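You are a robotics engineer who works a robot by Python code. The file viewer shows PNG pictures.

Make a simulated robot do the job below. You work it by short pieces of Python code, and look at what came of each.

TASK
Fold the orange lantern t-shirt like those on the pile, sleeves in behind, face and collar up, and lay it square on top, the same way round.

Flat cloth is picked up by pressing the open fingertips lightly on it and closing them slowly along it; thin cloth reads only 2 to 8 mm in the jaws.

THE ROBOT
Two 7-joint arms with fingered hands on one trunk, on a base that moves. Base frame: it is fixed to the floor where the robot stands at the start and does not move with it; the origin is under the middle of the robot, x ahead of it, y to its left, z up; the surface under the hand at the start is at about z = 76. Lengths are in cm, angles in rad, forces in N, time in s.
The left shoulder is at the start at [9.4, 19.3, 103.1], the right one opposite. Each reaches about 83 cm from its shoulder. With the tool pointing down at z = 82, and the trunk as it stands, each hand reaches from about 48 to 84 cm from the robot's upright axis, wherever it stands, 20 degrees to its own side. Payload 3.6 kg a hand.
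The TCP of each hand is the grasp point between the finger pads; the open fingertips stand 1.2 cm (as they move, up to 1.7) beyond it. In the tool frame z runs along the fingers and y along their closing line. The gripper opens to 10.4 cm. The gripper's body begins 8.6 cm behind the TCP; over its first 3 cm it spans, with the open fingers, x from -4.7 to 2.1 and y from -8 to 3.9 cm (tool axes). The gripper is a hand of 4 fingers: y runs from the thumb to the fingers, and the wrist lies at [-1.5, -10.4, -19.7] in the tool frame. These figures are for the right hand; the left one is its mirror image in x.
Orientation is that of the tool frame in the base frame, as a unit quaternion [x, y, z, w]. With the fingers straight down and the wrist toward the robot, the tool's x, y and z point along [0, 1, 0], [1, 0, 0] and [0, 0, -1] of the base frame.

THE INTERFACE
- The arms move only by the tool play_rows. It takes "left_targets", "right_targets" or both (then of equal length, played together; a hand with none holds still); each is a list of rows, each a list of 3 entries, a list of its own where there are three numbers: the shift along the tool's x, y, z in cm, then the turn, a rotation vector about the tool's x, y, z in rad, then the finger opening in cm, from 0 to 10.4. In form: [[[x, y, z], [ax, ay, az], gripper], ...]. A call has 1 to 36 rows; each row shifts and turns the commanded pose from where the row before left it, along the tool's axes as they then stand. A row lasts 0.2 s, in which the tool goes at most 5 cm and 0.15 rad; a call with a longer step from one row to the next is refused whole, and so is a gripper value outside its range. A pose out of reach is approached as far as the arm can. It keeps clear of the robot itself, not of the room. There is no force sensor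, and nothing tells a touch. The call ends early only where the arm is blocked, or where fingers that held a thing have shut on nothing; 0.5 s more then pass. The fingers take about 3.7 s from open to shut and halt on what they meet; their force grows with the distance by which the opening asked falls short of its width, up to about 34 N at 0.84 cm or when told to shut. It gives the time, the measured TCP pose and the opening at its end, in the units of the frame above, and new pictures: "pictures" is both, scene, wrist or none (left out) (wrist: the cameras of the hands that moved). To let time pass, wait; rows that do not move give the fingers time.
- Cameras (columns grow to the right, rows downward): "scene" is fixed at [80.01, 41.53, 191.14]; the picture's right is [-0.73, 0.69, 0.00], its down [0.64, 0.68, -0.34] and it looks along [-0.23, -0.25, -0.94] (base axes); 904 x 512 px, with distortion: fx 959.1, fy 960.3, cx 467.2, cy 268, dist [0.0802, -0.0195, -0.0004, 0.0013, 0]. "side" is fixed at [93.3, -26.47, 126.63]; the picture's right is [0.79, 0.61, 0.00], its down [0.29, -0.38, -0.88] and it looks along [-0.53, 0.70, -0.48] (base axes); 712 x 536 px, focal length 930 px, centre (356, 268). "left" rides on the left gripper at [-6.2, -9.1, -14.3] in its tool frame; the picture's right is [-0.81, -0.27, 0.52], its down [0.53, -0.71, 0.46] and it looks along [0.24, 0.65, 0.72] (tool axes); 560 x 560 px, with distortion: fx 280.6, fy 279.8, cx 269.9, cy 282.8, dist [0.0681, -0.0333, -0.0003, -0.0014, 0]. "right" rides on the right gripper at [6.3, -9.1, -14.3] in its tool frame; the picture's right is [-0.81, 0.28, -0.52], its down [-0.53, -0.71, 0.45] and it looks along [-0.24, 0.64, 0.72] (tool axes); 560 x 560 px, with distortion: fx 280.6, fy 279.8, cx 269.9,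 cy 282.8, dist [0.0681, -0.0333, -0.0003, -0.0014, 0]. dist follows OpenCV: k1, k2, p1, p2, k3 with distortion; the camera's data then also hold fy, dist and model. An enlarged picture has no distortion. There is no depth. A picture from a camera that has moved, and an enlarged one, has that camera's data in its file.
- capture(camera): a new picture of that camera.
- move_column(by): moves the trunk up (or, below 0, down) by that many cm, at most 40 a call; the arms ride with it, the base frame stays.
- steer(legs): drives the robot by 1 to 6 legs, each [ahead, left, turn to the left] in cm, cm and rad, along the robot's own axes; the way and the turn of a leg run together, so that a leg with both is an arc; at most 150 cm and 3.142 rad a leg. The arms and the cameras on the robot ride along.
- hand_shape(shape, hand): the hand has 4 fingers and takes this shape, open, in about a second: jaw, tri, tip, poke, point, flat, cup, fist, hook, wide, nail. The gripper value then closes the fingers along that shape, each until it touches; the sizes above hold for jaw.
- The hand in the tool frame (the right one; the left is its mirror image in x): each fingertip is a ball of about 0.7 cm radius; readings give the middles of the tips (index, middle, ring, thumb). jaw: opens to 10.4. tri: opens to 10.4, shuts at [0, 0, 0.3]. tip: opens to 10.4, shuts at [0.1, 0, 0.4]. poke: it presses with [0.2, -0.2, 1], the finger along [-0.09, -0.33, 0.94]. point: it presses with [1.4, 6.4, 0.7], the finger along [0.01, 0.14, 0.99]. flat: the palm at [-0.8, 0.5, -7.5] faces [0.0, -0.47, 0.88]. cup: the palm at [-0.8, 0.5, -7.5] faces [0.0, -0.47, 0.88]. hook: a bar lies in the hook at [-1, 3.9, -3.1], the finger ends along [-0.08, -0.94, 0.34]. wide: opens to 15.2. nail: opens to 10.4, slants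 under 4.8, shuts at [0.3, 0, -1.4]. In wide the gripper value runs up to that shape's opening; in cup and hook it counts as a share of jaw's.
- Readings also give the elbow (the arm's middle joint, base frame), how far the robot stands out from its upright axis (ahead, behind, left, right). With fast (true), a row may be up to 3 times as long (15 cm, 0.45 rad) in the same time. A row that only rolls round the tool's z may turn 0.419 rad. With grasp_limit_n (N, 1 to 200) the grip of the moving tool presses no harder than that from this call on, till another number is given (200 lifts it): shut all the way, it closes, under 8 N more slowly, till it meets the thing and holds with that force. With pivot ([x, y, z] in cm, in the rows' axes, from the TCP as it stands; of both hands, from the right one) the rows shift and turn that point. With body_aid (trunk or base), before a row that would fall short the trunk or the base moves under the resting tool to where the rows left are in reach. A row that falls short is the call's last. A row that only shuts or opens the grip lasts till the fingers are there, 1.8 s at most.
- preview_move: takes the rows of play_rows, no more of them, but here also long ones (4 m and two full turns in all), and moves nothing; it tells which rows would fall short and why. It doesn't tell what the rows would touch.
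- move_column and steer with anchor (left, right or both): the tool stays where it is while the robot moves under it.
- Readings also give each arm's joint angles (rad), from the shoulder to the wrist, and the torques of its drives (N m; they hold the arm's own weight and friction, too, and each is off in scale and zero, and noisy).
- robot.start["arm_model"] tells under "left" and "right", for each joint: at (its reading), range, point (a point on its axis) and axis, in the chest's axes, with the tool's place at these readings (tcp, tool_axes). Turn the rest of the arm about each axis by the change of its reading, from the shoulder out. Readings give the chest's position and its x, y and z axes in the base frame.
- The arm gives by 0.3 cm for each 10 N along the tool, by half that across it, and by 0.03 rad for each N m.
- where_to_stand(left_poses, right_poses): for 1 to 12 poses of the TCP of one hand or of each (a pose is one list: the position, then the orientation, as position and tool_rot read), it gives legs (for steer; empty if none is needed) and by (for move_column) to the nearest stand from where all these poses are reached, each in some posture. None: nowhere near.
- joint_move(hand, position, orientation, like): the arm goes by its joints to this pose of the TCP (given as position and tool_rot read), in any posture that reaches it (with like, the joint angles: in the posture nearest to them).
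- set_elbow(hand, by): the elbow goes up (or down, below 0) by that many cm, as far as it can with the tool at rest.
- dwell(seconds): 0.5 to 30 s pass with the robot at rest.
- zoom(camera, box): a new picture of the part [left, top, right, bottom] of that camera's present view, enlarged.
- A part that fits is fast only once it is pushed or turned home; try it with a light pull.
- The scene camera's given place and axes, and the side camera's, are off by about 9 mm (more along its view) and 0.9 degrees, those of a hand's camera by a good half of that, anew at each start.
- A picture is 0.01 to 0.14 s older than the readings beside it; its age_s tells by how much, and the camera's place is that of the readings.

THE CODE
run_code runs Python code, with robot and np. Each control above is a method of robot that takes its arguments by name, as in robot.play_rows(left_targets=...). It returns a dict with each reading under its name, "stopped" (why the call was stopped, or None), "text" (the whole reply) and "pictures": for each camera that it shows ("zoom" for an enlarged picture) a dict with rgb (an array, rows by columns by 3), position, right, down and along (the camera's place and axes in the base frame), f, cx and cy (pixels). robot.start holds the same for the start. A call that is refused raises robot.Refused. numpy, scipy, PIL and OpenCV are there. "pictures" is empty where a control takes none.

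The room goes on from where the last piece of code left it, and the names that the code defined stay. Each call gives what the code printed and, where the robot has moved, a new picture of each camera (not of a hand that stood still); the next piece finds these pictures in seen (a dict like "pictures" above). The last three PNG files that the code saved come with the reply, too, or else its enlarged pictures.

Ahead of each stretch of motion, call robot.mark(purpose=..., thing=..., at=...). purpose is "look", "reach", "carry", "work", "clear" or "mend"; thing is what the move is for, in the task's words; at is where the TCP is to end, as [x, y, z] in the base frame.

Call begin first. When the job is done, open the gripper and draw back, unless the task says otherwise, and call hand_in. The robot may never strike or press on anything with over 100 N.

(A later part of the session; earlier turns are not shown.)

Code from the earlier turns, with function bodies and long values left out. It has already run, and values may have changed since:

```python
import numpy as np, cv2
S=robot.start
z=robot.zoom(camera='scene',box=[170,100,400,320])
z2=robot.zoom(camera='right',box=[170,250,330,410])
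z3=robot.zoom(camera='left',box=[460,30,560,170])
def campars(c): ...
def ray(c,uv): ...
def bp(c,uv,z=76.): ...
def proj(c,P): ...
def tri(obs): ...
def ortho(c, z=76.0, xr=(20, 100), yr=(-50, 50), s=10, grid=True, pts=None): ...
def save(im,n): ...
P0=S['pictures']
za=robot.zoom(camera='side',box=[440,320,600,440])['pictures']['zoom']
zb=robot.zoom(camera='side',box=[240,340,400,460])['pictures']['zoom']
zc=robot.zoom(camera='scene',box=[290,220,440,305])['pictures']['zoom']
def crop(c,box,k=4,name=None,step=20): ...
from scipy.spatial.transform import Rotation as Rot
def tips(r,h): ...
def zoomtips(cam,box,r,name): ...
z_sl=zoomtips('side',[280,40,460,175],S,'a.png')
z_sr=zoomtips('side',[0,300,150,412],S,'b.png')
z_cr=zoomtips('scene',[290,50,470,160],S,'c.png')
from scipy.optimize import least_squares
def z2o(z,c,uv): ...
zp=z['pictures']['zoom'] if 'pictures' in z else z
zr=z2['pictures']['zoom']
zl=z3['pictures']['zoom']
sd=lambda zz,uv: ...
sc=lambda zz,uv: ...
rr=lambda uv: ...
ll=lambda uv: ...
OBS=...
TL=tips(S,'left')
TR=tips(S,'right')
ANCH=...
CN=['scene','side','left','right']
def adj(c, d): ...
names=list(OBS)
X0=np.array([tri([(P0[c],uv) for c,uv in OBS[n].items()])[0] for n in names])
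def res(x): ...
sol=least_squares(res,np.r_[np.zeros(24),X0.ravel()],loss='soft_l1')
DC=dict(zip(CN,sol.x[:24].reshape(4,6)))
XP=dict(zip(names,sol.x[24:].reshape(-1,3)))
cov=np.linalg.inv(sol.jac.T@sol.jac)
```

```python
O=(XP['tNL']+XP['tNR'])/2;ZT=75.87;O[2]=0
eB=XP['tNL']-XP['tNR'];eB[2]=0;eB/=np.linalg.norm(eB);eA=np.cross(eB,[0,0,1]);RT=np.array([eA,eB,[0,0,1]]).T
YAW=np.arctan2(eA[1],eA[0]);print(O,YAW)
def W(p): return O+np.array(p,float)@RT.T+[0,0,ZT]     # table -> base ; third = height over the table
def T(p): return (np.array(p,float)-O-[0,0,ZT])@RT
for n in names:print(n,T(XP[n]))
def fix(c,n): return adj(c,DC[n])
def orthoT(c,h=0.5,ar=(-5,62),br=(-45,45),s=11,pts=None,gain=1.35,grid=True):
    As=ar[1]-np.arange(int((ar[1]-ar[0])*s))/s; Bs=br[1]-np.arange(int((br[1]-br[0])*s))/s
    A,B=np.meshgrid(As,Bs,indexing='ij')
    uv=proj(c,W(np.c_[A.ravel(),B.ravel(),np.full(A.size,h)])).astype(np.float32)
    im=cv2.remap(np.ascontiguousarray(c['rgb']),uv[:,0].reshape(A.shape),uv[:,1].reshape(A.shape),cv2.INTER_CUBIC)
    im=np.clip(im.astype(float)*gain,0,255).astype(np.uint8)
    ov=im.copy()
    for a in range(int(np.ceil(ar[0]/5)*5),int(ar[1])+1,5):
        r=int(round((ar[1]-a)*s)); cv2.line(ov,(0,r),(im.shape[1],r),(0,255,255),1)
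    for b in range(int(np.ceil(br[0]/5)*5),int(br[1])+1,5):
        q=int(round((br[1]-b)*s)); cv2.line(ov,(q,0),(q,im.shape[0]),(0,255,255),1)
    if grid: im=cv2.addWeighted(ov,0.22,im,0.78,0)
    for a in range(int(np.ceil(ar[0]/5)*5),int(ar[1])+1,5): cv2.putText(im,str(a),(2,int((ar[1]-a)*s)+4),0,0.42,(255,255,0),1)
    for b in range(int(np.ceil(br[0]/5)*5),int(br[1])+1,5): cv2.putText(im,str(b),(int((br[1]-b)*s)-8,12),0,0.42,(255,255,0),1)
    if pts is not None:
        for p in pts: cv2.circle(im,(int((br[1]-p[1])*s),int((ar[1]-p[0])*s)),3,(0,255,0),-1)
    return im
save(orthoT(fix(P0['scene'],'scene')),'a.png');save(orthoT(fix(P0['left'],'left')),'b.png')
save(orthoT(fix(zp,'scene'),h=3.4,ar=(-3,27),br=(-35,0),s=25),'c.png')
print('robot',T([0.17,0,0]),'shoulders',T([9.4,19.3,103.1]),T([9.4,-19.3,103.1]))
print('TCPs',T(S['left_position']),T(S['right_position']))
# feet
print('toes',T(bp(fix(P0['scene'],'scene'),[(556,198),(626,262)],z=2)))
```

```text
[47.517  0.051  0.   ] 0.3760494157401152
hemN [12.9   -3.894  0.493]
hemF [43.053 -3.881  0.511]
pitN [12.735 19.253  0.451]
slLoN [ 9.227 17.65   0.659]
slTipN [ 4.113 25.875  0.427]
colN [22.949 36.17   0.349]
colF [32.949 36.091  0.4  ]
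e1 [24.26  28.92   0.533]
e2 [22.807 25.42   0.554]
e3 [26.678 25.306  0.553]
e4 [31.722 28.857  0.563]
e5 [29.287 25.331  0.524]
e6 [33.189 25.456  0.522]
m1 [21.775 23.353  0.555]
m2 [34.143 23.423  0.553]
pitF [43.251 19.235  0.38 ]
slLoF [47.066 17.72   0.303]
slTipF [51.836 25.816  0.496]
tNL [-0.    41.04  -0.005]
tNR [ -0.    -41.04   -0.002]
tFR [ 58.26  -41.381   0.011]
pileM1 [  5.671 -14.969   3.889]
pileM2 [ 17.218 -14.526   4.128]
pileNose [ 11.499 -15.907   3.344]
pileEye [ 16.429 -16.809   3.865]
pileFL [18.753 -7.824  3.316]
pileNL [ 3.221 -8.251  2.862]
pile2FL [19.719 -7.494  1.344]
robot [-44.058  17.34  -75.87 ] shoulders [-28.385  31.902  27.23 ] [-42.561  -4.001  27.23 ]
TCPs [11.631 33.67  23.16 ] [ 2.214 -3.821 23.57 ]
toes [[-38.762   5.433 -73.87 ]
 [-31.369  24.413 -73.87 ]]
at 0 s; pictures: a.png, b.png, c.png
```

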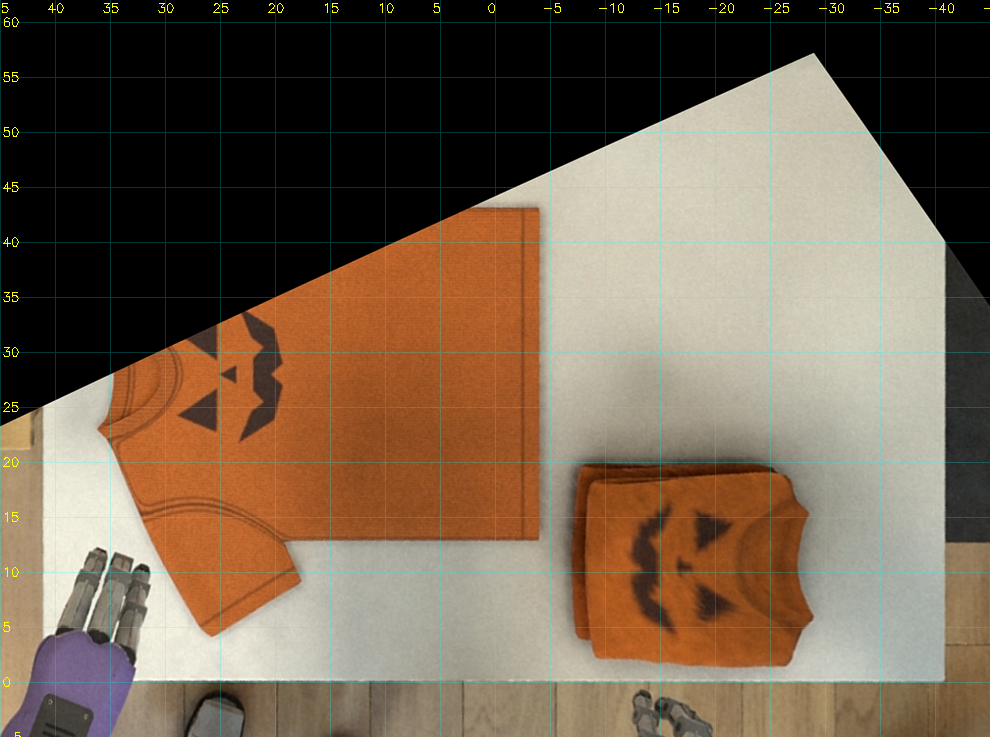

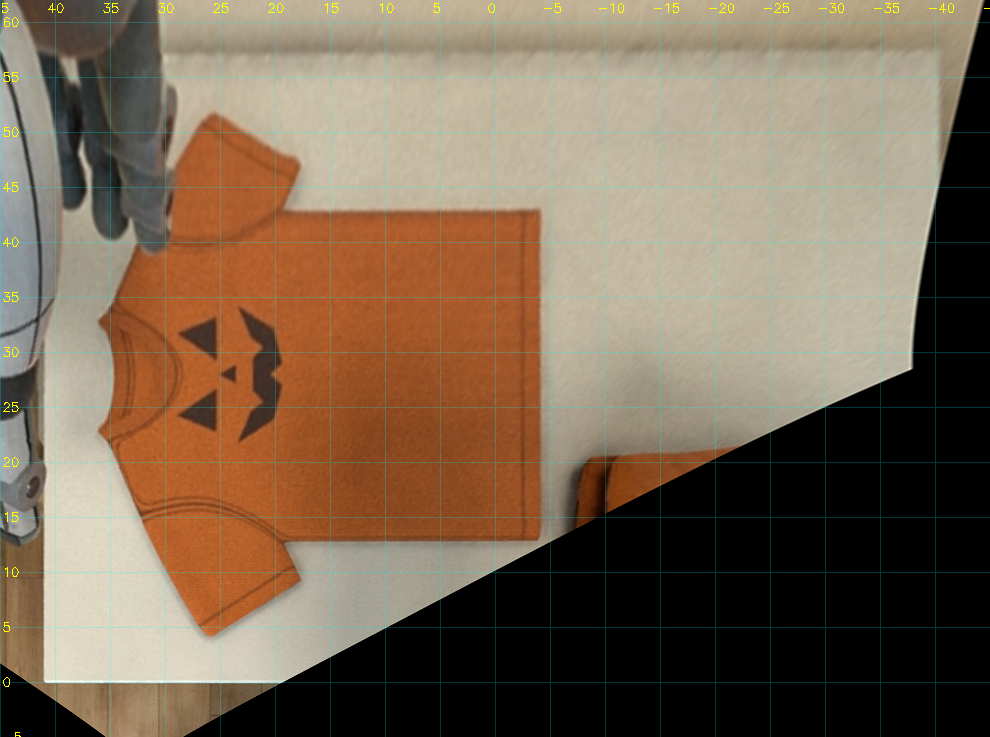

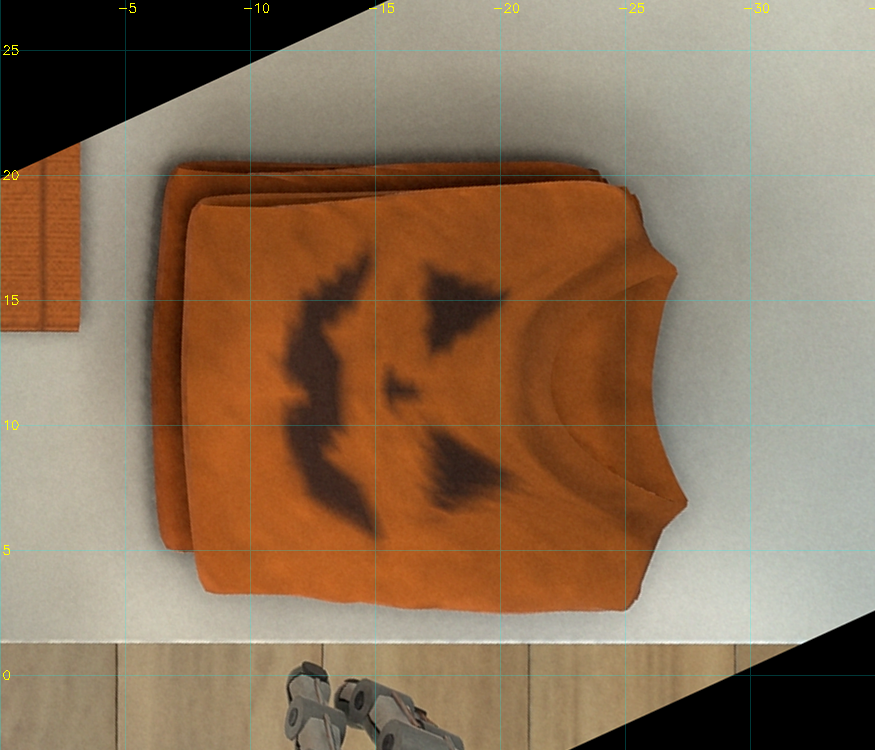

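```python
from scipy.spatial.transform import Slerp
R0=np.array([[0,1,0],[1,0,0],[0,0,-1.]]).T
def ori(yaw=0,tilt=0,roll=0):
    return RT@Rot.from_euler('z',yaw,degrees=True).as_matrix()@Rot.from_euler('y',-tilt,degrees=True).as_matrix()@Rot.from_euler('x',roll,degrees=True).as_matrix()@R0
def meas(r,h): return np.array(r[h+'_position'],float),Rot.from_quat(r[h+'_tool_rot']).as_matrix()
def mkrows(p,R,seq):
    rows=[]
    for q,Q,g in seq:
        rows.append([list(map(float,R.T@(q-p))),list(map(float,Rot.from_matrix(R.T@Q).as_rotvec())),float(g)]);p,R=q,Q
    return rows
def hypo(stand,r,seq):
    # poses as they would stand to the robot if it stood at 'stand' (A,B,heading off the table's), told from where it is now
    x,y,th=r['robot x, y, heading'];c=W([stand[0],stand[1],0]);c[2]=0
    D=Rot.from_euler('z',th-YAW-np.radians(stand[2])).as_matrix()
    return [(D@(p-c)+[x,y,0],D@R,g) for p,R,g in seq]
last=S
def prev(L=None,Rr=None,stand=None):
    kw={}
    for h,s in(('left',L),('right',Rr)):
        if s is None: continue
        if stand is not None: s=hypo(stand,last,s)
        kw[h+'_targets']=mkrows(*meas(last,h),s)
    return robot.preview_move(**kw)
def path1(B):
    return [(W([36.3,B,8]),ori(),4),(W([36.3,B,1.2]),ori(),4),(W([38,B,15]),ori(0,15),0),(W([42,B,35]),ori(0,30),0),(W([25,B,17]),ori(0,30),0),(W([8,B,2]),ori(0,25),0),(W([8,B,10]),ori(0,10),4),(W([39,B,1.2]),ori(),4)]
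for A in(-42,-38,-34):
    o=prev(path1(31),path1(-1.9),stand=(A,13,0));print(A,o['text'],'\n')
print({k:v for k,v in o.items() if k!='text'})
```

```text
-42 left hand would fall short: row 8 (row 8: the arm is stretched; short by 1.3 cm and 0.0 rad; the last pose is in reach with the trunk moved by -5.0 cm; with body_aid the robot looks for a place from which the rows are in reach)
right hand would fall short: row 6, 8 (row 6: joint 5 at its end (1 is at the shoulder); short by 8.1 cm and 0.017 rad; the last pose is in reach with the trunk moved by -5.0 cm; with body_aid the robot looks for a place from which the rows are in reach)
left fingertips at the last pose, as now bent (base frame): [[87.0, 17.3, 76.8], [87.1, 19.0, 76.7], [87.2, 20.6, 77.1], [75.3, 17.9, 76.9]]
right fingertips at the last pose, as now bent (base frame): [[86.9, -14.5, 76.7], [87.0, -16.2, 76.6], [87.0, -17.9, 77.0], [75.2, -15.0, 76.8]] 

-38 left hand would fall short: row 6, 7 (row 6: joint 4 at its end (1 is at the shoulder); short by 5.2 cm and 0.017 rad; another posture of the arm reaches the last pose; with body_aid the robot looks for a place from which the rows are in reach)
right hand would fall short: row 6, 7 (row 6: joint 5 at its end (1 is at the shoulder); short by 10.3 cm and 0.035 rad; another posture of the arm reaches the last pose; with body_aid the robot looks for a place from which the rows are in reach)
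left fingertips at the last pose, as now bent (base frame): [[83.0, 17.3, 76.8], [83.1, 19.0, 76.7], [83.2, 20.6, 77.1], [71.3, 17.9, 76.9]]
right fingertips at the last pose, as now bent (base frame): [[82.9, -14.5, 76.7], [83.0, -16.2, 76.6], [83.0, -17.9, 77.0], [71.2, -15.0, 76.8]] 

-34 left hand would fall short: row 6, 7, 8 (row 6: joint 4 at its end (1 is at the shoulder); short by 12.6 cm and 0.052 rad; another posture of the arm reaches the last pose; with body_aid the robot looks for a place from which the rows are in reach)
right hand would fall short: row 6, 7, 8 (row 6: joint 4, 5 at its end (1 is at the shoulder); short by 12.5 cm and 0.052 rad; another posture of the arm reaches the last pose; with body_aid the robot looks for a place from which the rows are in reach)
left fingertips at the last pose, as now bent (base frame): [[79.0, 17.3, 76.8], [79.1, 19.0, 76.7], [79.2, 20.6, 77.1], [67.3, 17.9, 76.9]]
right fingertips at the last pose, as now bent (base frame): [[78.9, -14.5, 76.7], [79.0, -16.2, 76.6], [79.0, -17.9, 77.0], [67.2, -15.0, 76.9]] 

{'stopped': None, 'left hand would fall short': 'row 6, 7, 8 (row 6: joint 4 at its end (1 is at the shoulder); short by 12.6 cm and 0.052 rad; another posture of the arm reaches the last pose; with body_aid the robot looks for a place from which the rows are in reach)', 'right hand would fall short': 'row 6, 7, 8 (row 6: joint 4, 5 at its end (1 is at the shoulder); short by 12.5 cm and 0.052 rad; another posture of the arm reaches the last pose; with body_aid the robot looks for a place from which the rows are in reach)', 'left fingertips at the last pose, as now bent (base frame)': [[79.0, 17.3, 76.8], [79.1, 19.0, 76.7], [79.2, 20.6, 77.1], [67.3, 17.9, 76.9]], 'right fingertips at the last pose, as now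 bent (base frame)': [[78.9, -14.5, 76.7], [79.0, -16.2, 76.6], [79.0, -17.9, 77.0], [67.2, -15.0, 76.9]], 'pictures': {}}
at 0 s; pictures: scene, side
```

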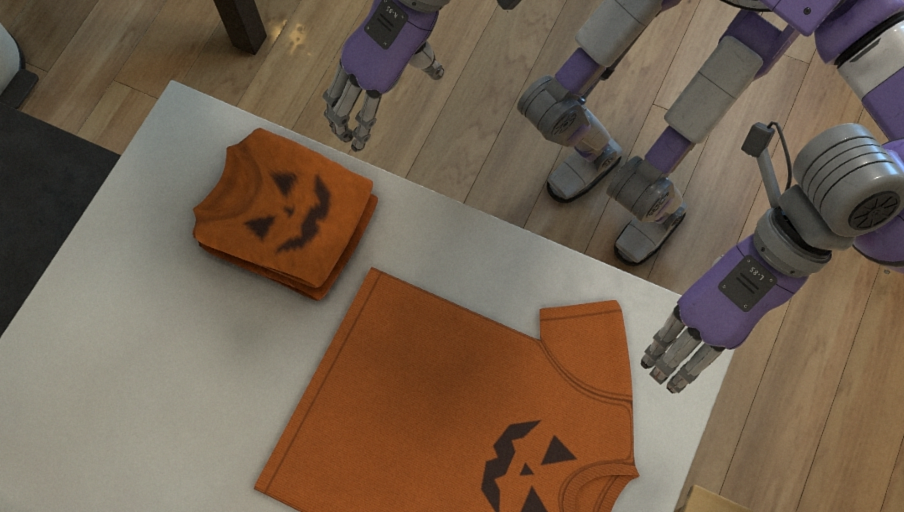

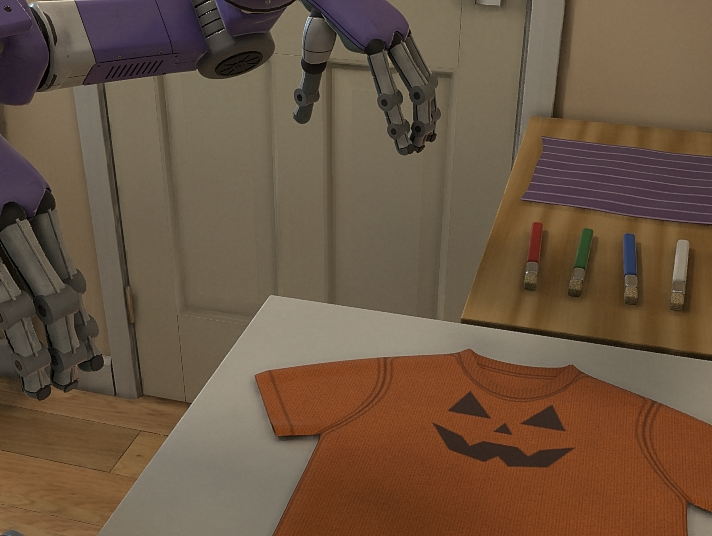

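```python
def dens(keys,step=4.5,ang=0.13,start=None):
    out=[];cur=start
    for k in keys:
        if cur is None: out.append(k);cur=k;continue
        n=int(max(1,np.ceil(np.linalg.norm(k[0]-cur[0])/step),np.ceil(Rot.from_matrix(cur[1].T@k[1]).magnitude()/ang)))
        sl=Slerp([0,1],Rot.from_matrix([cur[1],k[1]]))
        for i in range(1,n+1):
            t=i/n;out.append((cur[0]+(k[0]-cur[0])*t,sl(t).as_matrix(),cur[2]+(k[2]-cur[2])*t))
        cur=k
    return out
def short(o): return ' | '.join(h+': '+str(o.get(h+' hand would fall short','ok'))[:110] for h in('left','right'))
def path1(B,Ae,te,yaw=0):
    return [(W([36.3,B,8]),ori(yaw),4),(W([36.3,B,1.2]),ori(yaw),4),(W([38,B,15]),ori(yaw,10),0),(W([Ae+35,B,35]),ori(yaw,25),0),(W([Ae+17,B,17]),ori(yaw,(25+te)/2),0),(W([Ae,B,2]),ori(yaw,te),0),(W([Ae,B,10]),ori(yaw,0),4),(W([Ae+28,B,1.2]),ori(yaw,5),4)]
for A in(-44,-41):
  for Ae in(8,12):
    for te in(0,12,22):
        o=prev(path1(31,Ae,te),path1(-1.9,Ae,te),stand=(A,14.5,0));print(A,Ae,te,short(o))
```

```text
-44 8 0 left: row 1, 2, 4 (row 1: the arm is stretched; short by 0.5 cm and 0.0 rad; another posture of the arm reaches the  | right: row 1, 2, 4, 5 (row 1: the arm is stretched; short by 0.4 cm and 0.0 rad; another posture of the arm reaches t
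-44 8 12 left: row 1, 2, 4 (row 1: the arm is stretched; short by 0.5 cm and 0.0 rad; another posture of the arm reaches the  | right: row 1, 2, 4 (row 1: the arm is stretched; short by 0.4 cm and 0.0 rad; another posture of the arm reaches the 
-44 8 22 left: row 1, 2, 4 (row 1: the arm is stretched; short by 0.5 cm and 0.0 rad; another posture of the arm reaches the  | right: row 1, 2, 4, 6 (row 1: the arm is stretched; short by 0.4 cm and 0.0 rad; another posture of the arm reaches t
-44 12 0 left: row 1, 2, 4, 5, 8 (row 1: the arm is stretched; short by 0.5 cm and 0.0 rad; the last pose is in reach with th | right: row 1, 2, 4, 5, 8 (row 1: the arm is stretched; short by 0.4 cm and 0.0 rad; the last pose is in reach with th
-44 12 12 left: row 1, 2, 4, 5, 8 (row 1: the arm is stretched; short by 0.5 cm and 0.0 rad; the last pose is in reach with th | right: row 1, 2, 4, 5, 8 (row 1: the arm is stretched; short by 0.4 cm and 0.0 rad; the last pose is in reach with th
-44 12 22 left: row 1, 2, 4, 5, 8 (row 1: the arm is stretched; short by 0.5 cm and 0.0 rad; the last pose is in reach with th | right: row 1, 2, 4, 5, 6, 8 (row 1: the arm is stretched; short by 0.4 cm and 0.0 rad; the last pose is in reach with
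-41 8 0 left: row 4 (row 4: the arm is stretched; short by 1.2 cm and 0.017 rad; another posture of the arm reaches the last | right: row 4 (row 4: joint 7 at its end (1 is at the shoulder); short by 1.1 cm and 0.017 rad; another posture of the
-41 8 12 left: row 4 (row 4: the arm is stretched; short by 1.2 cm and 0.017 rad; another posture of the arm reaches the last | right: row 4 (row 4: joint 7 at its end (1 is at the shoulder); short by 1.1 cm and 0.017 rad; another posture of the
-41 8 22 left: row 4 (row 4: the arm is stretched; short by 1.2 cm and 0.017 rad; another posture of the arm reaches the last | right: row 4, 6 (row 4: joint 7 at its end (1 is at the shoulder); short by 1.1 cm and 0.017 rad; another posture of 
-41 12 0 left: row 4, 5 (row 4: the arm is stretched; short by 9.8 cm and 0.122 rad; another posture of the arm reaches the l | right: row 4, 5 (row 4: the arm is stretched; short by 9.8 cm and 0.122 rad; another posture of the arm reaches the l
-41 12 12 left: row 4, 5 (row 4: the arm is stretched; short by 9.8 cm and 0.122 rad; another posture of the arm reaches the l | right: row 4, 5 (row 4: the arm is stretched; short by 9.8 cm and 0.122 rad; another posture of the arm reaches the l
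-41 12 22 left: row 4, 5 (row 4: the arm is stretched; short by 9.8 cm and 0.122 rad; another posture of the arm reaches the l | right: row 4, 5, 6 (row 4: the arm is stretched; short by 9.8 cm and 0.122 rad; another posture of the arm reaches th
at 0 s; pictures: scene, side
```

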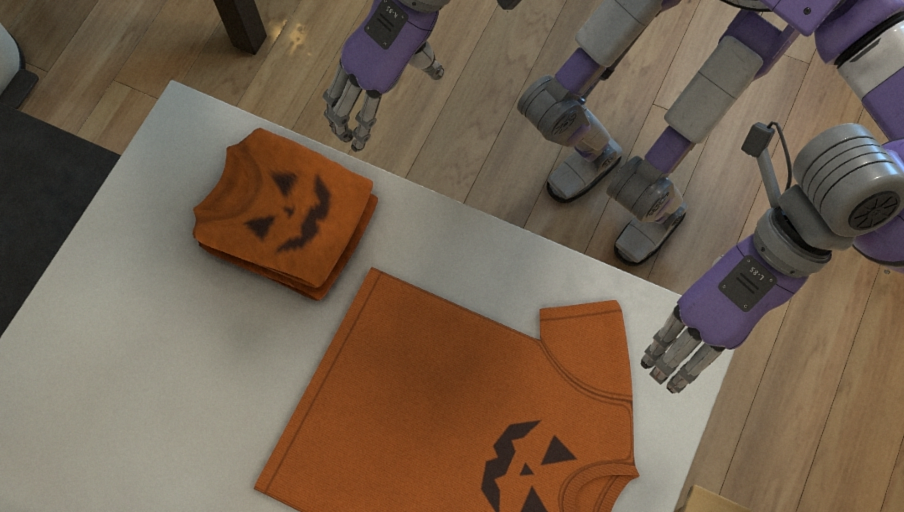

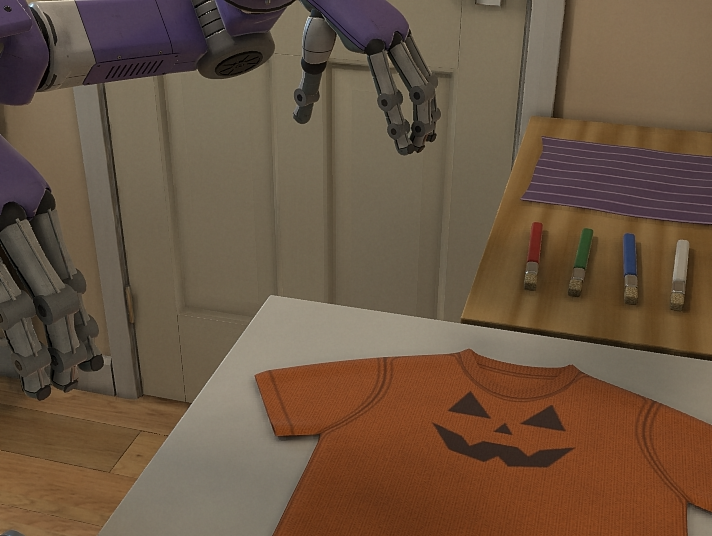

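```python
AM=S['arm_model']
def fk(h,q):
    m=AM[h];R=np.eye(3);t=np.zeros(3);pts=[];axs=[]
    for i in range(7):
        p=np.array(m['point'][i]);a=np.array(m['axis'][i]);a=a/np.linalg.norm(a)
        pts.append(R@p+t);axs.append(R@a)
        Ri=Rot.from_rotvec(a*(q[i]-m['at'][i])).as_matrix()
        t=R@(p-Ri@p)+t;R=R@Ri
    return R@np.array(m['tcp'])+t,R@np.array(m['tool_axes']).T,np.array(pts),np.array(axs)
def chest(r): return np.array(r['chest position']),np.array(r['chest axes']).T
def ik(h,p,R,q0,ch,w=0.02):
    c,C=ch;pc=C.T@(p-c);Rc=C.T@R;rg=np.array(AM[h]['range']);mid=rg.mean(1);half=(rg[:,1]-rg[:,0])/2
    def f(q):
        a,b,_,_=fk(h,q)
        return np.r_[a-pc,30*Rot.from_matrix(Rc@b.T).as_rotvec(),w*(q-q0)*5,w*3*((q-mid)/half)**3]
    s=least_squares(f,np.clip(q0,rg[:,0]+.03,rg[:,1]-.03),bounds=(rg[:,0]+.02,rg[:,1]-.02))
    return s.x,np.linalg.norm(s.fun[:6])
def trace(h,seq,r,stand=None,every=1):
    if stand is not None: seq=hypo(stand,r,seq)
    q=np.array(r[h+'_joint angles']);ch=chest(r)
    seq=dens(seq,start=(*meas(r,h),0))
    for i,(p,R,g) in enumerate(seq):
        q,e=ik(h,p,R,q,ch)
        if i%every==0 or i==len(seq)-1:
            el=ch[0]+ch[1]@fk(h,q)[2][3]
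            print(h[0],i,np.round(p,0),np.round(q,2),'err %.2f'%e,'elbow',np.round(el,0))
def path1(B,Ae,te,tt,yaw=0):
    return [(W([36.3,B,8]),ori(yaw),4),(W([36.3,B,1.2]),ori(yaw),4),(W([38,B,15]),ori(yaw,10),0),(W([Ae+34,B,34]),ori(yaw,tt),0),(W([Ae+17,B,17]),ori(yaw,(tt+te)/2),0),(W([Ae,B,2]),ori(yaw,te),0),(W([Ae,B,10]),ori(yaw,0),4),(W([Ae+28,B,1.2]),ori(yaw,5),4)]
trace('right',path1(-1.9,8,10,35),S,(-41,14.5,0),2)
for B0 in (14.5,18):
  for tt in(25,32,40):
    for te in (5,12):
        o=prev(path1(31,8,te,tt),path1(-1.9,8,te,tt),stand=(-41,B0,0));print(B0,tt,te,short(o))
```

```text
r 0 [54. -4. 97.] [ 2.47  0.55 -1.42  1.91 -1.89  1.62 -1.82] err 0.00 elbow [ 36. -33. 111.]
r 2 [61. -8. 94.] [ 2.39  0.59 -1.49  1.73 -1.98  1.46 -2.  ] err 0.00 elbow [ 36. -34. 108.]
r 4 [ 68. -11.  90.] [ 2.31  0.57 -1.52  1.47 -2.01  1.29 -2.19] err 0.00 elbow [ 37. -34. 106.]
r 6 [ 74. -15.  86.] [ 2.23  0.46 -1.54  1.09 -1.97  1.11 -2.43] err 0.00 elbow [ 39. -31. 104.]
r 8 [ 77. -17.  80.] [ 2.15  0.36 -1.55  0.79 -1.92  0.96 -2.6 ] err 0.00 elbow [ 40. -27. 101.]
r 10 [ 78. -17.  81.] [ 2.15  0.38 -1.58  0.83 -1.95  0.91 -2.55] err 0.00 elbow [ 39. -28. 101.]
r 12 [ 79. -17.  87.] [ 2.25  0.42 -1.58  0.91 -1.97  0.94 -2.51] err 0.00 elbow [ 39. -29. 105.]
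r 14 [ 80. -17.  95.] [ 2.35  0.44 -1.57  0.96 -2.02  0.93 -2.47] err 0.00 elbow [ 39. -30. 107.]
r 16 [ 82. -17. 102.] [ 2.43  0.44 -1.56  0.97 -2.1   0.87 -2.42] err 0.00 elbow [ 38. -30. 110.]
r 18 [ 83. -17. 110.] [ 2.5   0.41 -1.54  0.91 -2.18  0.78 -2.4 ] err 0.00 elbow [ 38. -29. 112.]
r 20 [ 77. -17. 104.] [ 2.44  0.62 -1.55  1.34 -2.31  0.94 -2.17] err 0.00 elbow [ 36. -35. 110.]
r 22 [ 72. -17.  99.] [ 2.37  0.76 -1.54  1.65 -2.38  1.06 -2.04] err 0.00 elbow [ 34. -39. 107.]
r 24 [ 66. -16.  93.] [ 2.28  0.87 -1.54  1.9  -2.44  1.15 -1.93] err 0.00 elbow [ 32. -41. 105.]
r 26 [ 60. -16.  88.] [ 2.19  0.95 -1.55  2.1  -2.49  1.23 -1.83] err 0.00 elbow [ 30. -43. 103.]
r 28 [ 55. -16.  83.] [ 2.09  1.02 -1.58  2.27 -2.56  1.3  -1.74] err 0.00 elbow [ 28. -44. 101.]
r 30 [ 49. -16.  78.] [ 1.97  1.07 -1.62  2.41 -2.66  1.35 -1.66] err 0.00 elbow [ 26. -45.  99.]
r 32 [ 49. -16.  86.] [ 2.19  1.04 -1.45  2.32 -2.13  1.47 -1.85] err 0.00 elbow [ 28. -45. 103.]
r 34 [ 57. -16.  83.] [ 2.14  0.92 -1.5   2.02 -2.21  1.32 -1.97] err 0.00 elbow [ 31. -42. 102.]
r 36 [ 65. -16.  81.] [ 2.1   0.77 -1.53  1.68 -2.23  1.15 -2.1 ] err 0.00 elbow [ 34. -39. 101.]
r 38 [ 73. -17.  78.] [ 2.08  0.57 -1.55  1.24 -2.18  0.96 -2.28] err 0.00 elbow [ 37. -34. 100.]
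r 39 [ 77. -17.  77.] [ 2.07  0.43 -1.56  0.95 -2.1   0.85 -2.43] err 0.00 elbow [ 39. -30.  99.]
14.5 25 5 left: ok | right: ok
14.5 25 12 left: ok | right: ok
14.5 32 5 left: ok | right: ok
14.5 32 12 left: ok | right: ok
14.5 40 5 left: ok | right: ok
14.5 40 12 left: ok | right: ok
18 25 5 left: ok | right: ok
18 25 12 left: ok | right: ok
18 32 5 left: ok | right: ok
18 32 12 left: ok | right: ok
18 40 5 left: ok | right: ok
18 40 12 left: ok | right: ok
at 0 s; pictures: scene, side
```

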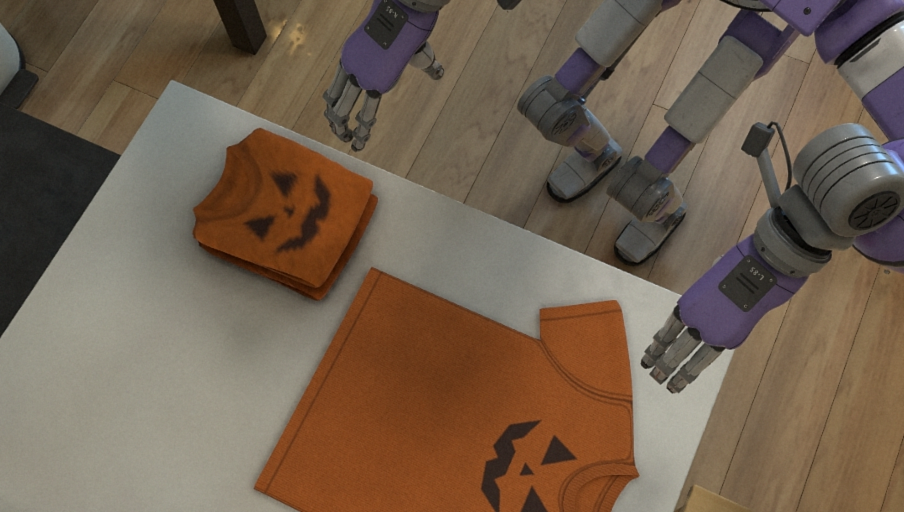

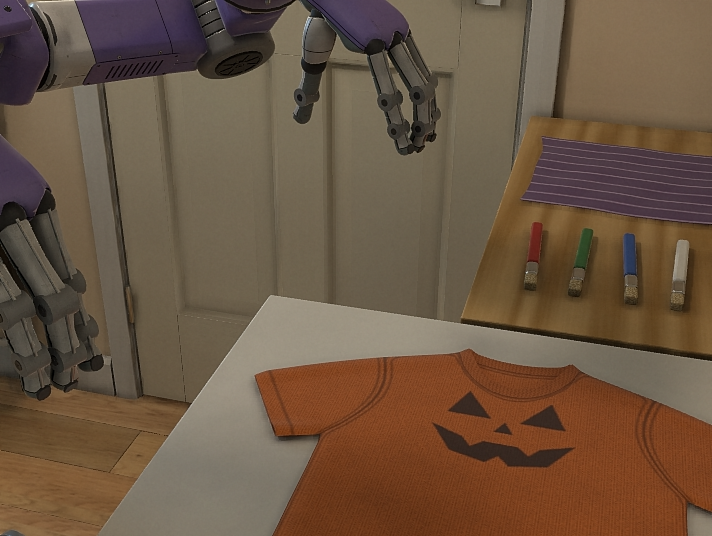

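```python
CMD={};GR={};LOG=[]
def sync(r,hs=('left','right')):
    for h in hs: CMD[h]=meas(r,h);GR[h]=r[h+'_opening']
def report(r):
    print('t',r['t'],'stopped',r['stopped'])
    for h in('left','right'):
        p,R=meas(r,h)
        print(h,'T',np.round(T(p),2),'err',np.round(RT.T@(p-CMD[h][0]),2),'rot err',np.round(RT.T@Rot.from_matrix(R@CMD[h][1].T).as_rotvec(),3),'open',r[h+'_opening'])
        print('   tips tool',r[h+'_fingertips']);print('   tips T',np.round(T(tips(r,h)),2).tolist());print('   q',r[h+'_joint angles'],'tau',r[h+'_joint torques'])
def play(L=None,Rr=None,pictures='none',check=True,quiet=False,**kw):
    global last
    seqs={h:s for h,s in(('left',L),('right',Rr)) if s is not None}
    n=len(next(iter(seqs.values())))
    for i0 in range(0,n,36):
        args={h+'_targets':mkrows(*CMD[h],s[i0:i0+36]) for h,s in seqs.items()}
        if check:
            o=robot.preview_move(**args)
            if any('fall short' in k for k in o): print('PREVIEW',o['text']);raise RuntimeError('would fall short')
        r=robot.play_rows(pictures=pictures,**args,**kw);last=r;LOG.append(r)
        for h,s in seqs.items():
            e=s[i0:i0+36][-1];CMD[h]=(e[0],e[1]);GR[h]=e[2]
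        if r['stopped']: print(r['text']);break
    if not quiet: report(r)
    return r
from scipy.interpolate import PchipInterpolator
def flow(h,keys,n,ease=True,ts=None):
    # smooth path from the commanded pose through the keys, in n rows
    ks=[(CMD[h][0],CMD[h][1],min(GR[h],10.4))]+list(keys)
    P=np.array([k[0] for k in ks])
    if ts is None:
        d=np.array([max(np.linalg.norm(P[i+1]-P[i]),25*Rot.from_matrix(ks[i][1].T@ks[i+1][1]).magnitude(),1e-3) for i in range(len(ks)-1)])
        ts=np.r_[0,np.cumsum(d)]/d.sum()
    fp=PchipInterpolator(ts,P);sl=Slerp(ts,Rot.from_matrix([k[1] for k in ks]))
    u=np.arange(1,n+1)/n
    if ease: u=0.45*u+0.55*(u*u*(3-2*u))
    u=np.clip(u,0,1)
    return [(fp(t),sl(t).as_matrix(),float(np.interp(t,ts,[k[2] for k in ks]))) for t in u]
robot.mark(purpose='reach',thing='orange lantern t-shirt',at=list(map(float,W([36.3,31,2]))))
last=robot.steer(legs=[[3.4,-0.4,float(YAW)]]);sync(last);print(last['robot x, y, heading'],T([*last['robot x, y, heading'][:2],0]),last['stopped'])
L=flow('left',[(W([34.5,31.3,9]),ori(),5.6),(W([36.3,31,4]),ori(),4.5)],14)
Rr=flow('right',[(W([34.5,-1.5,9]),ori(),5.6),(W([36.3,-1.9,4]),ori(),4.5)],14)
r=play(L,Rr,pictures='both')
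print(r['chest position'])
```

```text
[2.85, 0.15, 0.375] [-41.51   16.496 -75.87 ] None
t 5.0 stopped None
left T [36.27 31.02  4.05] err [-0.03  0.02  0.05] rot err [0.001 0.003 0.004] open 4.38
   tips tool [[-0.54, 2.65, 0.41], [1.11, 2.85, 0.36], [2.68, 3.11, 0.0], [0.04, -2.92, 0.27]]
   tips T [[38.92, 30.49, 3.63], [39.11, 32.14, 3.68], [39.37, 33.71, 4.04], [33.35, 31.05, 3.79]]
   q [1.904, 0.229, -0.86, 0.778, 0.66, -1.169, 0.398] tau [17.87, 0.39, 3.84, 4.69, -0.23, 0.52, 0.1]
right T [36.32 -1.76  3.97] err [ 0.02  0.14 -0.03] rot err [-0.002 -0.001  0.007] open 4.41
   tips tool [[0.61, 2.74, 0.41], [-1.18, 2.88, 0.43], [-2.72, 3.0, 0.03], [-0.06, -3.02, 0.33]]
   tips T [[39.06, -1.14, 3.56], [39.21, -2.93, 3.55], [39.34, -4.46, 3.95], [33.3, -1.84, 3.64]]
   q [2.101, 0.393, -1.461, 0.801, -1.979, 0.967, -2.648] tau [21.79, 1.89, 5.34, 0.53, -0.44, -0.71, 0.09]
[10.56, 3.12, 104.29]
at 5 s; pictures: scene, right, left, side
```

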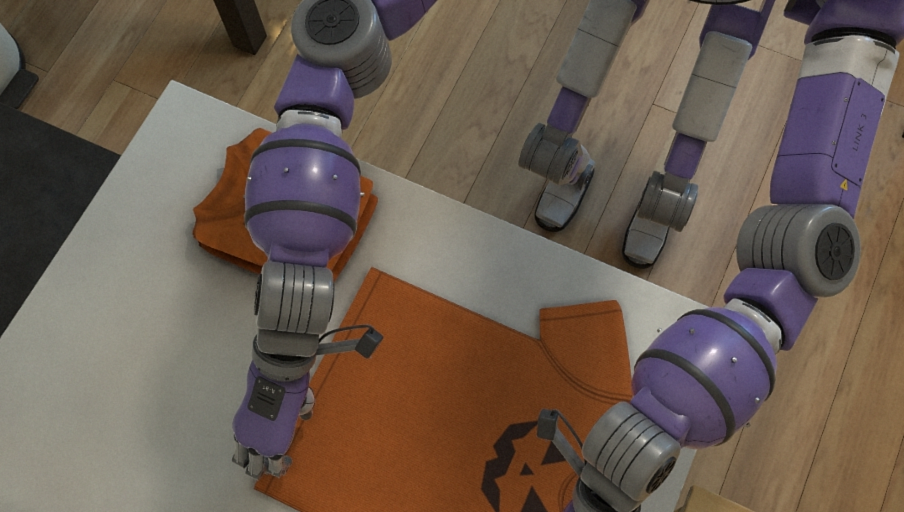

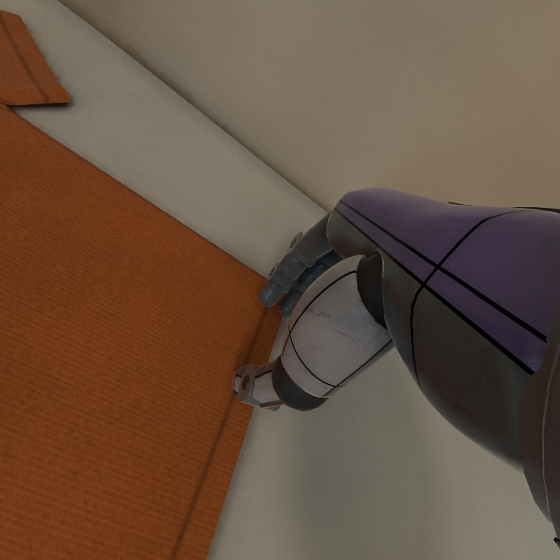

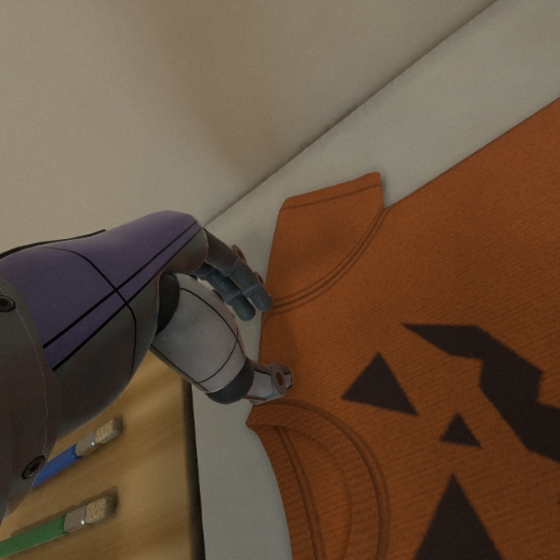

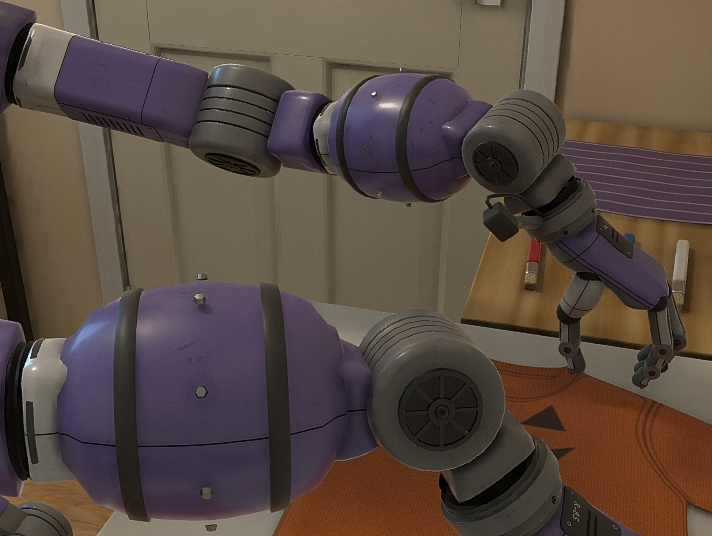

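```python
P1=dict(r['pictures']);R1=r
zl1=robot.zoom(camera='left',box=[230,290,510,560])['pictures']['zoom']
zr1=robot.zoom(camera='right',box=[200,240,380,420])['pictures']['zoom']
zs1=robot.zoom(camera='side',box=[540,320,700,440])['pictures']['zoom']
```

```text
at 5 s; pictures: 046_zoom.png, 047_zoom.png, 048_zoom.png
```

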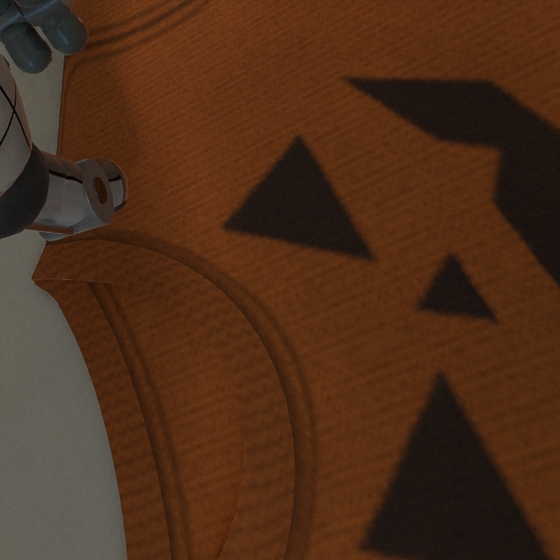

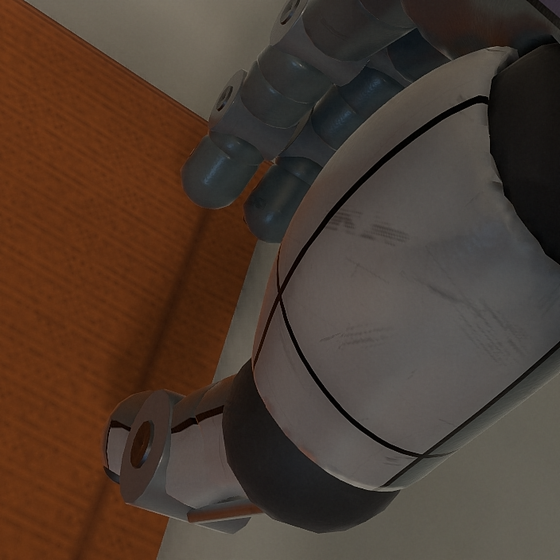

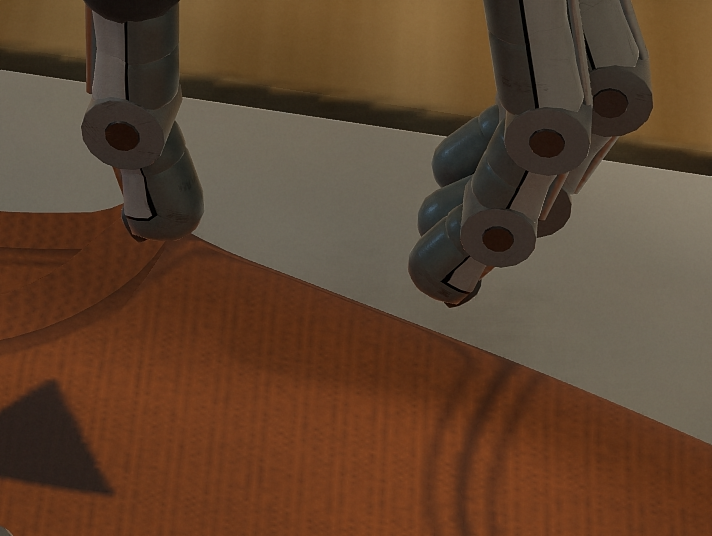

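```python
CAM={'scene':P0['scene'],'side':P0['side'],'left':P0['left'],'right':P0['right'],'left1':P1['left'],'right1':P1['right']}
l1=lambda uv:z2o(zl1,P1['left'],uv); r1=lambda uv:z2o(zr1,P1['right'],uv)
for n,uv in dict(e4=(221,229),e6=(301,133),e5=(378,262),m2=(338,77),e3=(441,369),e1=(357,549),colF=(33,282)).items(): OBS[n]['left1']=l1(uv)
OBS['pitF']['left1']=(383.5,209);OBS['pitF']['right1']=(6,105)
OBS['slLoF']['right1']=(69,103);OBS['slLoF']['left1']=(379,172)
T1L=tips(R1,'left');T1R=tips(R1,'right')
ANCH2=ANCH+[('side',T1L[3],sd(zs1,(165,201))),('side',T1L[0],sd(zs1,(446,266))),('side',T1L[1],sd(zs1,(452,212))),('side',T1L[2],sd(zs1,(467,161))),
 ('left1',T1L[0],l1((67,36))),('left1',T1L[1],l1((32,53))),('right1',T1R[0],r1((213,178))),('right1',T1R[1],r1((274,212)))]
def res(x):
    D=x[:24].reshape(4,6);X=x[24:].reshape(-1,3);C={n:adj(c,D[CN.index(n.rstrip('0123456789'))]) for n,c in CAM.items()}
    r=[]
    for i,n in enumerate(CN):
        s=(0.6,0.010) if i<2 else (0.33,0.0055)
        r+=list(D[i,:3]/s[0])+list(D[i,3:]/s[1])
    for j,n in enumerate(names):
        w=1.8 if n.startswith('pile') or n in('slTipF','slLoF','tFR') else 0.8
        for c,uv in OBS[n].items(): r+=list((proj(C[c],X[j])[0]-uv)/(w*(1.6 if c[-1]=='1' else 1)))
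    for c,p,uv in ANCH2: r+=list((proj(C[c],p)[0]-uv)/1.6)
    zt=[X[names.index(n),2] for n in('tNL','tNR','tFR')]
    r+=[(zt[0]-zt[1])/0.1,(zt[0]-zt[2])/0.15]
    zs=np.array([X[names.index(n),2] for n in('hemN','hemF','pitN','pitF','e1','e2','e3','e4','e5','e6','m1','m2')])
    r+=list((zs-zs.mean())/0.15)+[(zs.mean()-zt[0]-0.55)/0.4]
    return np.array(r)
sol2=least_squares(res,sol.x,loss='soft_l1')
DC=dict(zip(CN,sol2.x[:24].reshape(4,6)));XP=dict(zip(names,sol2.x[24:].reshape(-1,3)))
print(sol2.cost,np.abs(sol2.fun).max());print(DC)
for n in names:print(n,T(XP[n]))
cov=np.linalg.inv(sol2.jac.T@sol2.jac);print('sd e1',np.sqrt(np.diag(cov))[24+3*7:24+3*8])
```

```text
26.439234334537375 2.7774743880136485
{'scene': array([-0.394,  0.063,  0.936, -0.003,  0.011, -0.005]), 'side': array([ 0.031, -1.064, -0.632,  0.006, -0.003,  0.004]), 'left': array([ 0.362, -0.34 , -0.834,  0.006,  0.006,  0.006]), 'right': array([ 0.267,  0.368,  0.917,  0.007, -0.001, -0.   ])}
hemN [12.97  -3.933  0.403]
hemF [43.115 -3.817  0.444]
pitN [12.719 19.212  0.407]
slLoN [ 9.216 17.599  0.629]
slTipN [ 4.084 25.798  0.406]
colN [22.907 36.158  0.288]
colF [32.898 36.155  0.299]
e1 [24.238 28.945  0.468]
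e2 [22.788 25.407  0.498]
e3 [26.686 25.306  0.493]
e4 [31.696 28.918  0.472]
e5 [29.25  25.323  0.461]
e6 [33.186 25.381  0.5  ]
m1 [21.759 23.337  0.5  ]
m2 [34.179 23.46   0.489]
pitF [43.292 19.368  0.274]
slLoF [46.826 17.763  0.488]
slTipF [51.738 25.913  0.506]
tNL [-0.086 40.927 -0.026]
tNR [  0.22  -41.046  -0.023]
tFR [ 58.312 -41.039  -0.016]
pileM1 [  5.774 -15.021   3.844]
pileM2 [ 17.313 -14.548   4.058]
pileNose [ 11.601 -15.943   3.286]
pileEye [ 16.532 -16.83    3.8  ]
pileFL [18.833 -7.848  3.208]
pileNL [ 3.302 -8.327  2.807]
pile2FL [19.799 -7.514  1.237]
sd e1 [0.076 0.09  0.117]
at 5 s; pictures: none, as the robot has not moved
```

```python
robot.mark(purpose='reach',thing='orange lantern t-shirt, far fold line',at=list(map(float,W([36.3,30.8,1.2]))))
L=flow('left',[(W([36.3,30.8,1.2]),ori(0,1),4.5)],5)
Rr=flow('right',[(W([36.3,-2.0,1.2]),ori(0,1),4.5)],5)
r=play(L,Rr)
zs=robot.zoom(camera='side',box=[540,340,700,460]);zz=robot.zoom(camera='right',box=[200,240,380,420])
```

```text
t 6.5 stopped None
left T [36.29 30.76  1.49] err [-0.01 -0.04  0.29] rot err [-0.002 -0.001 -0.003] open 4.38
   tips tool [[-0.68, 2.92, 0.31], [1.11, 2.85, 0.36], [2.68, 3.11, 0.0], [0.02, -3.01, 0.27]]
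   tips T [[39.21, 30.07, 1.23], [39.15, 31.86, 1.18], [39.4, 33.43, 1.54], [33.28, 30.79, 1.16]]
   q [1.869, 0.241, -0.909, 0.787, 0.67, -1.098, 0.426] tau [15.95, 0.32, 3.39, 3.94, -0.09, 0.21, 0.11]
right T [36.32 -1.94  1.57] err [0.02 0.06 0.37] rot err [-0.003 -0.004  0.004] open 4.52
   tips tool [[0.6, 2.94, 0.46], [-1.08, 3.03, 0.41], [-2.72, 3.0, 0.03], [-0.06, -3.09, 0.31]]
   tips T [[39.27, -1.33, 1.17], [39.36, -3.0, 1.23], [39.33, -4.64, 1.61], [33.24, -2.01, 1.2]]
   q [2.061, 0.401, -1.473, 0.812, -2.011, 0.909, -2.618] tau [17.68, 0.81, 4.59, 0.09, -0.07, -0.11, -0.08]
at 6 s; pictures: scene, right, left, side, 051_zoom.png, 052_zoom.png
```

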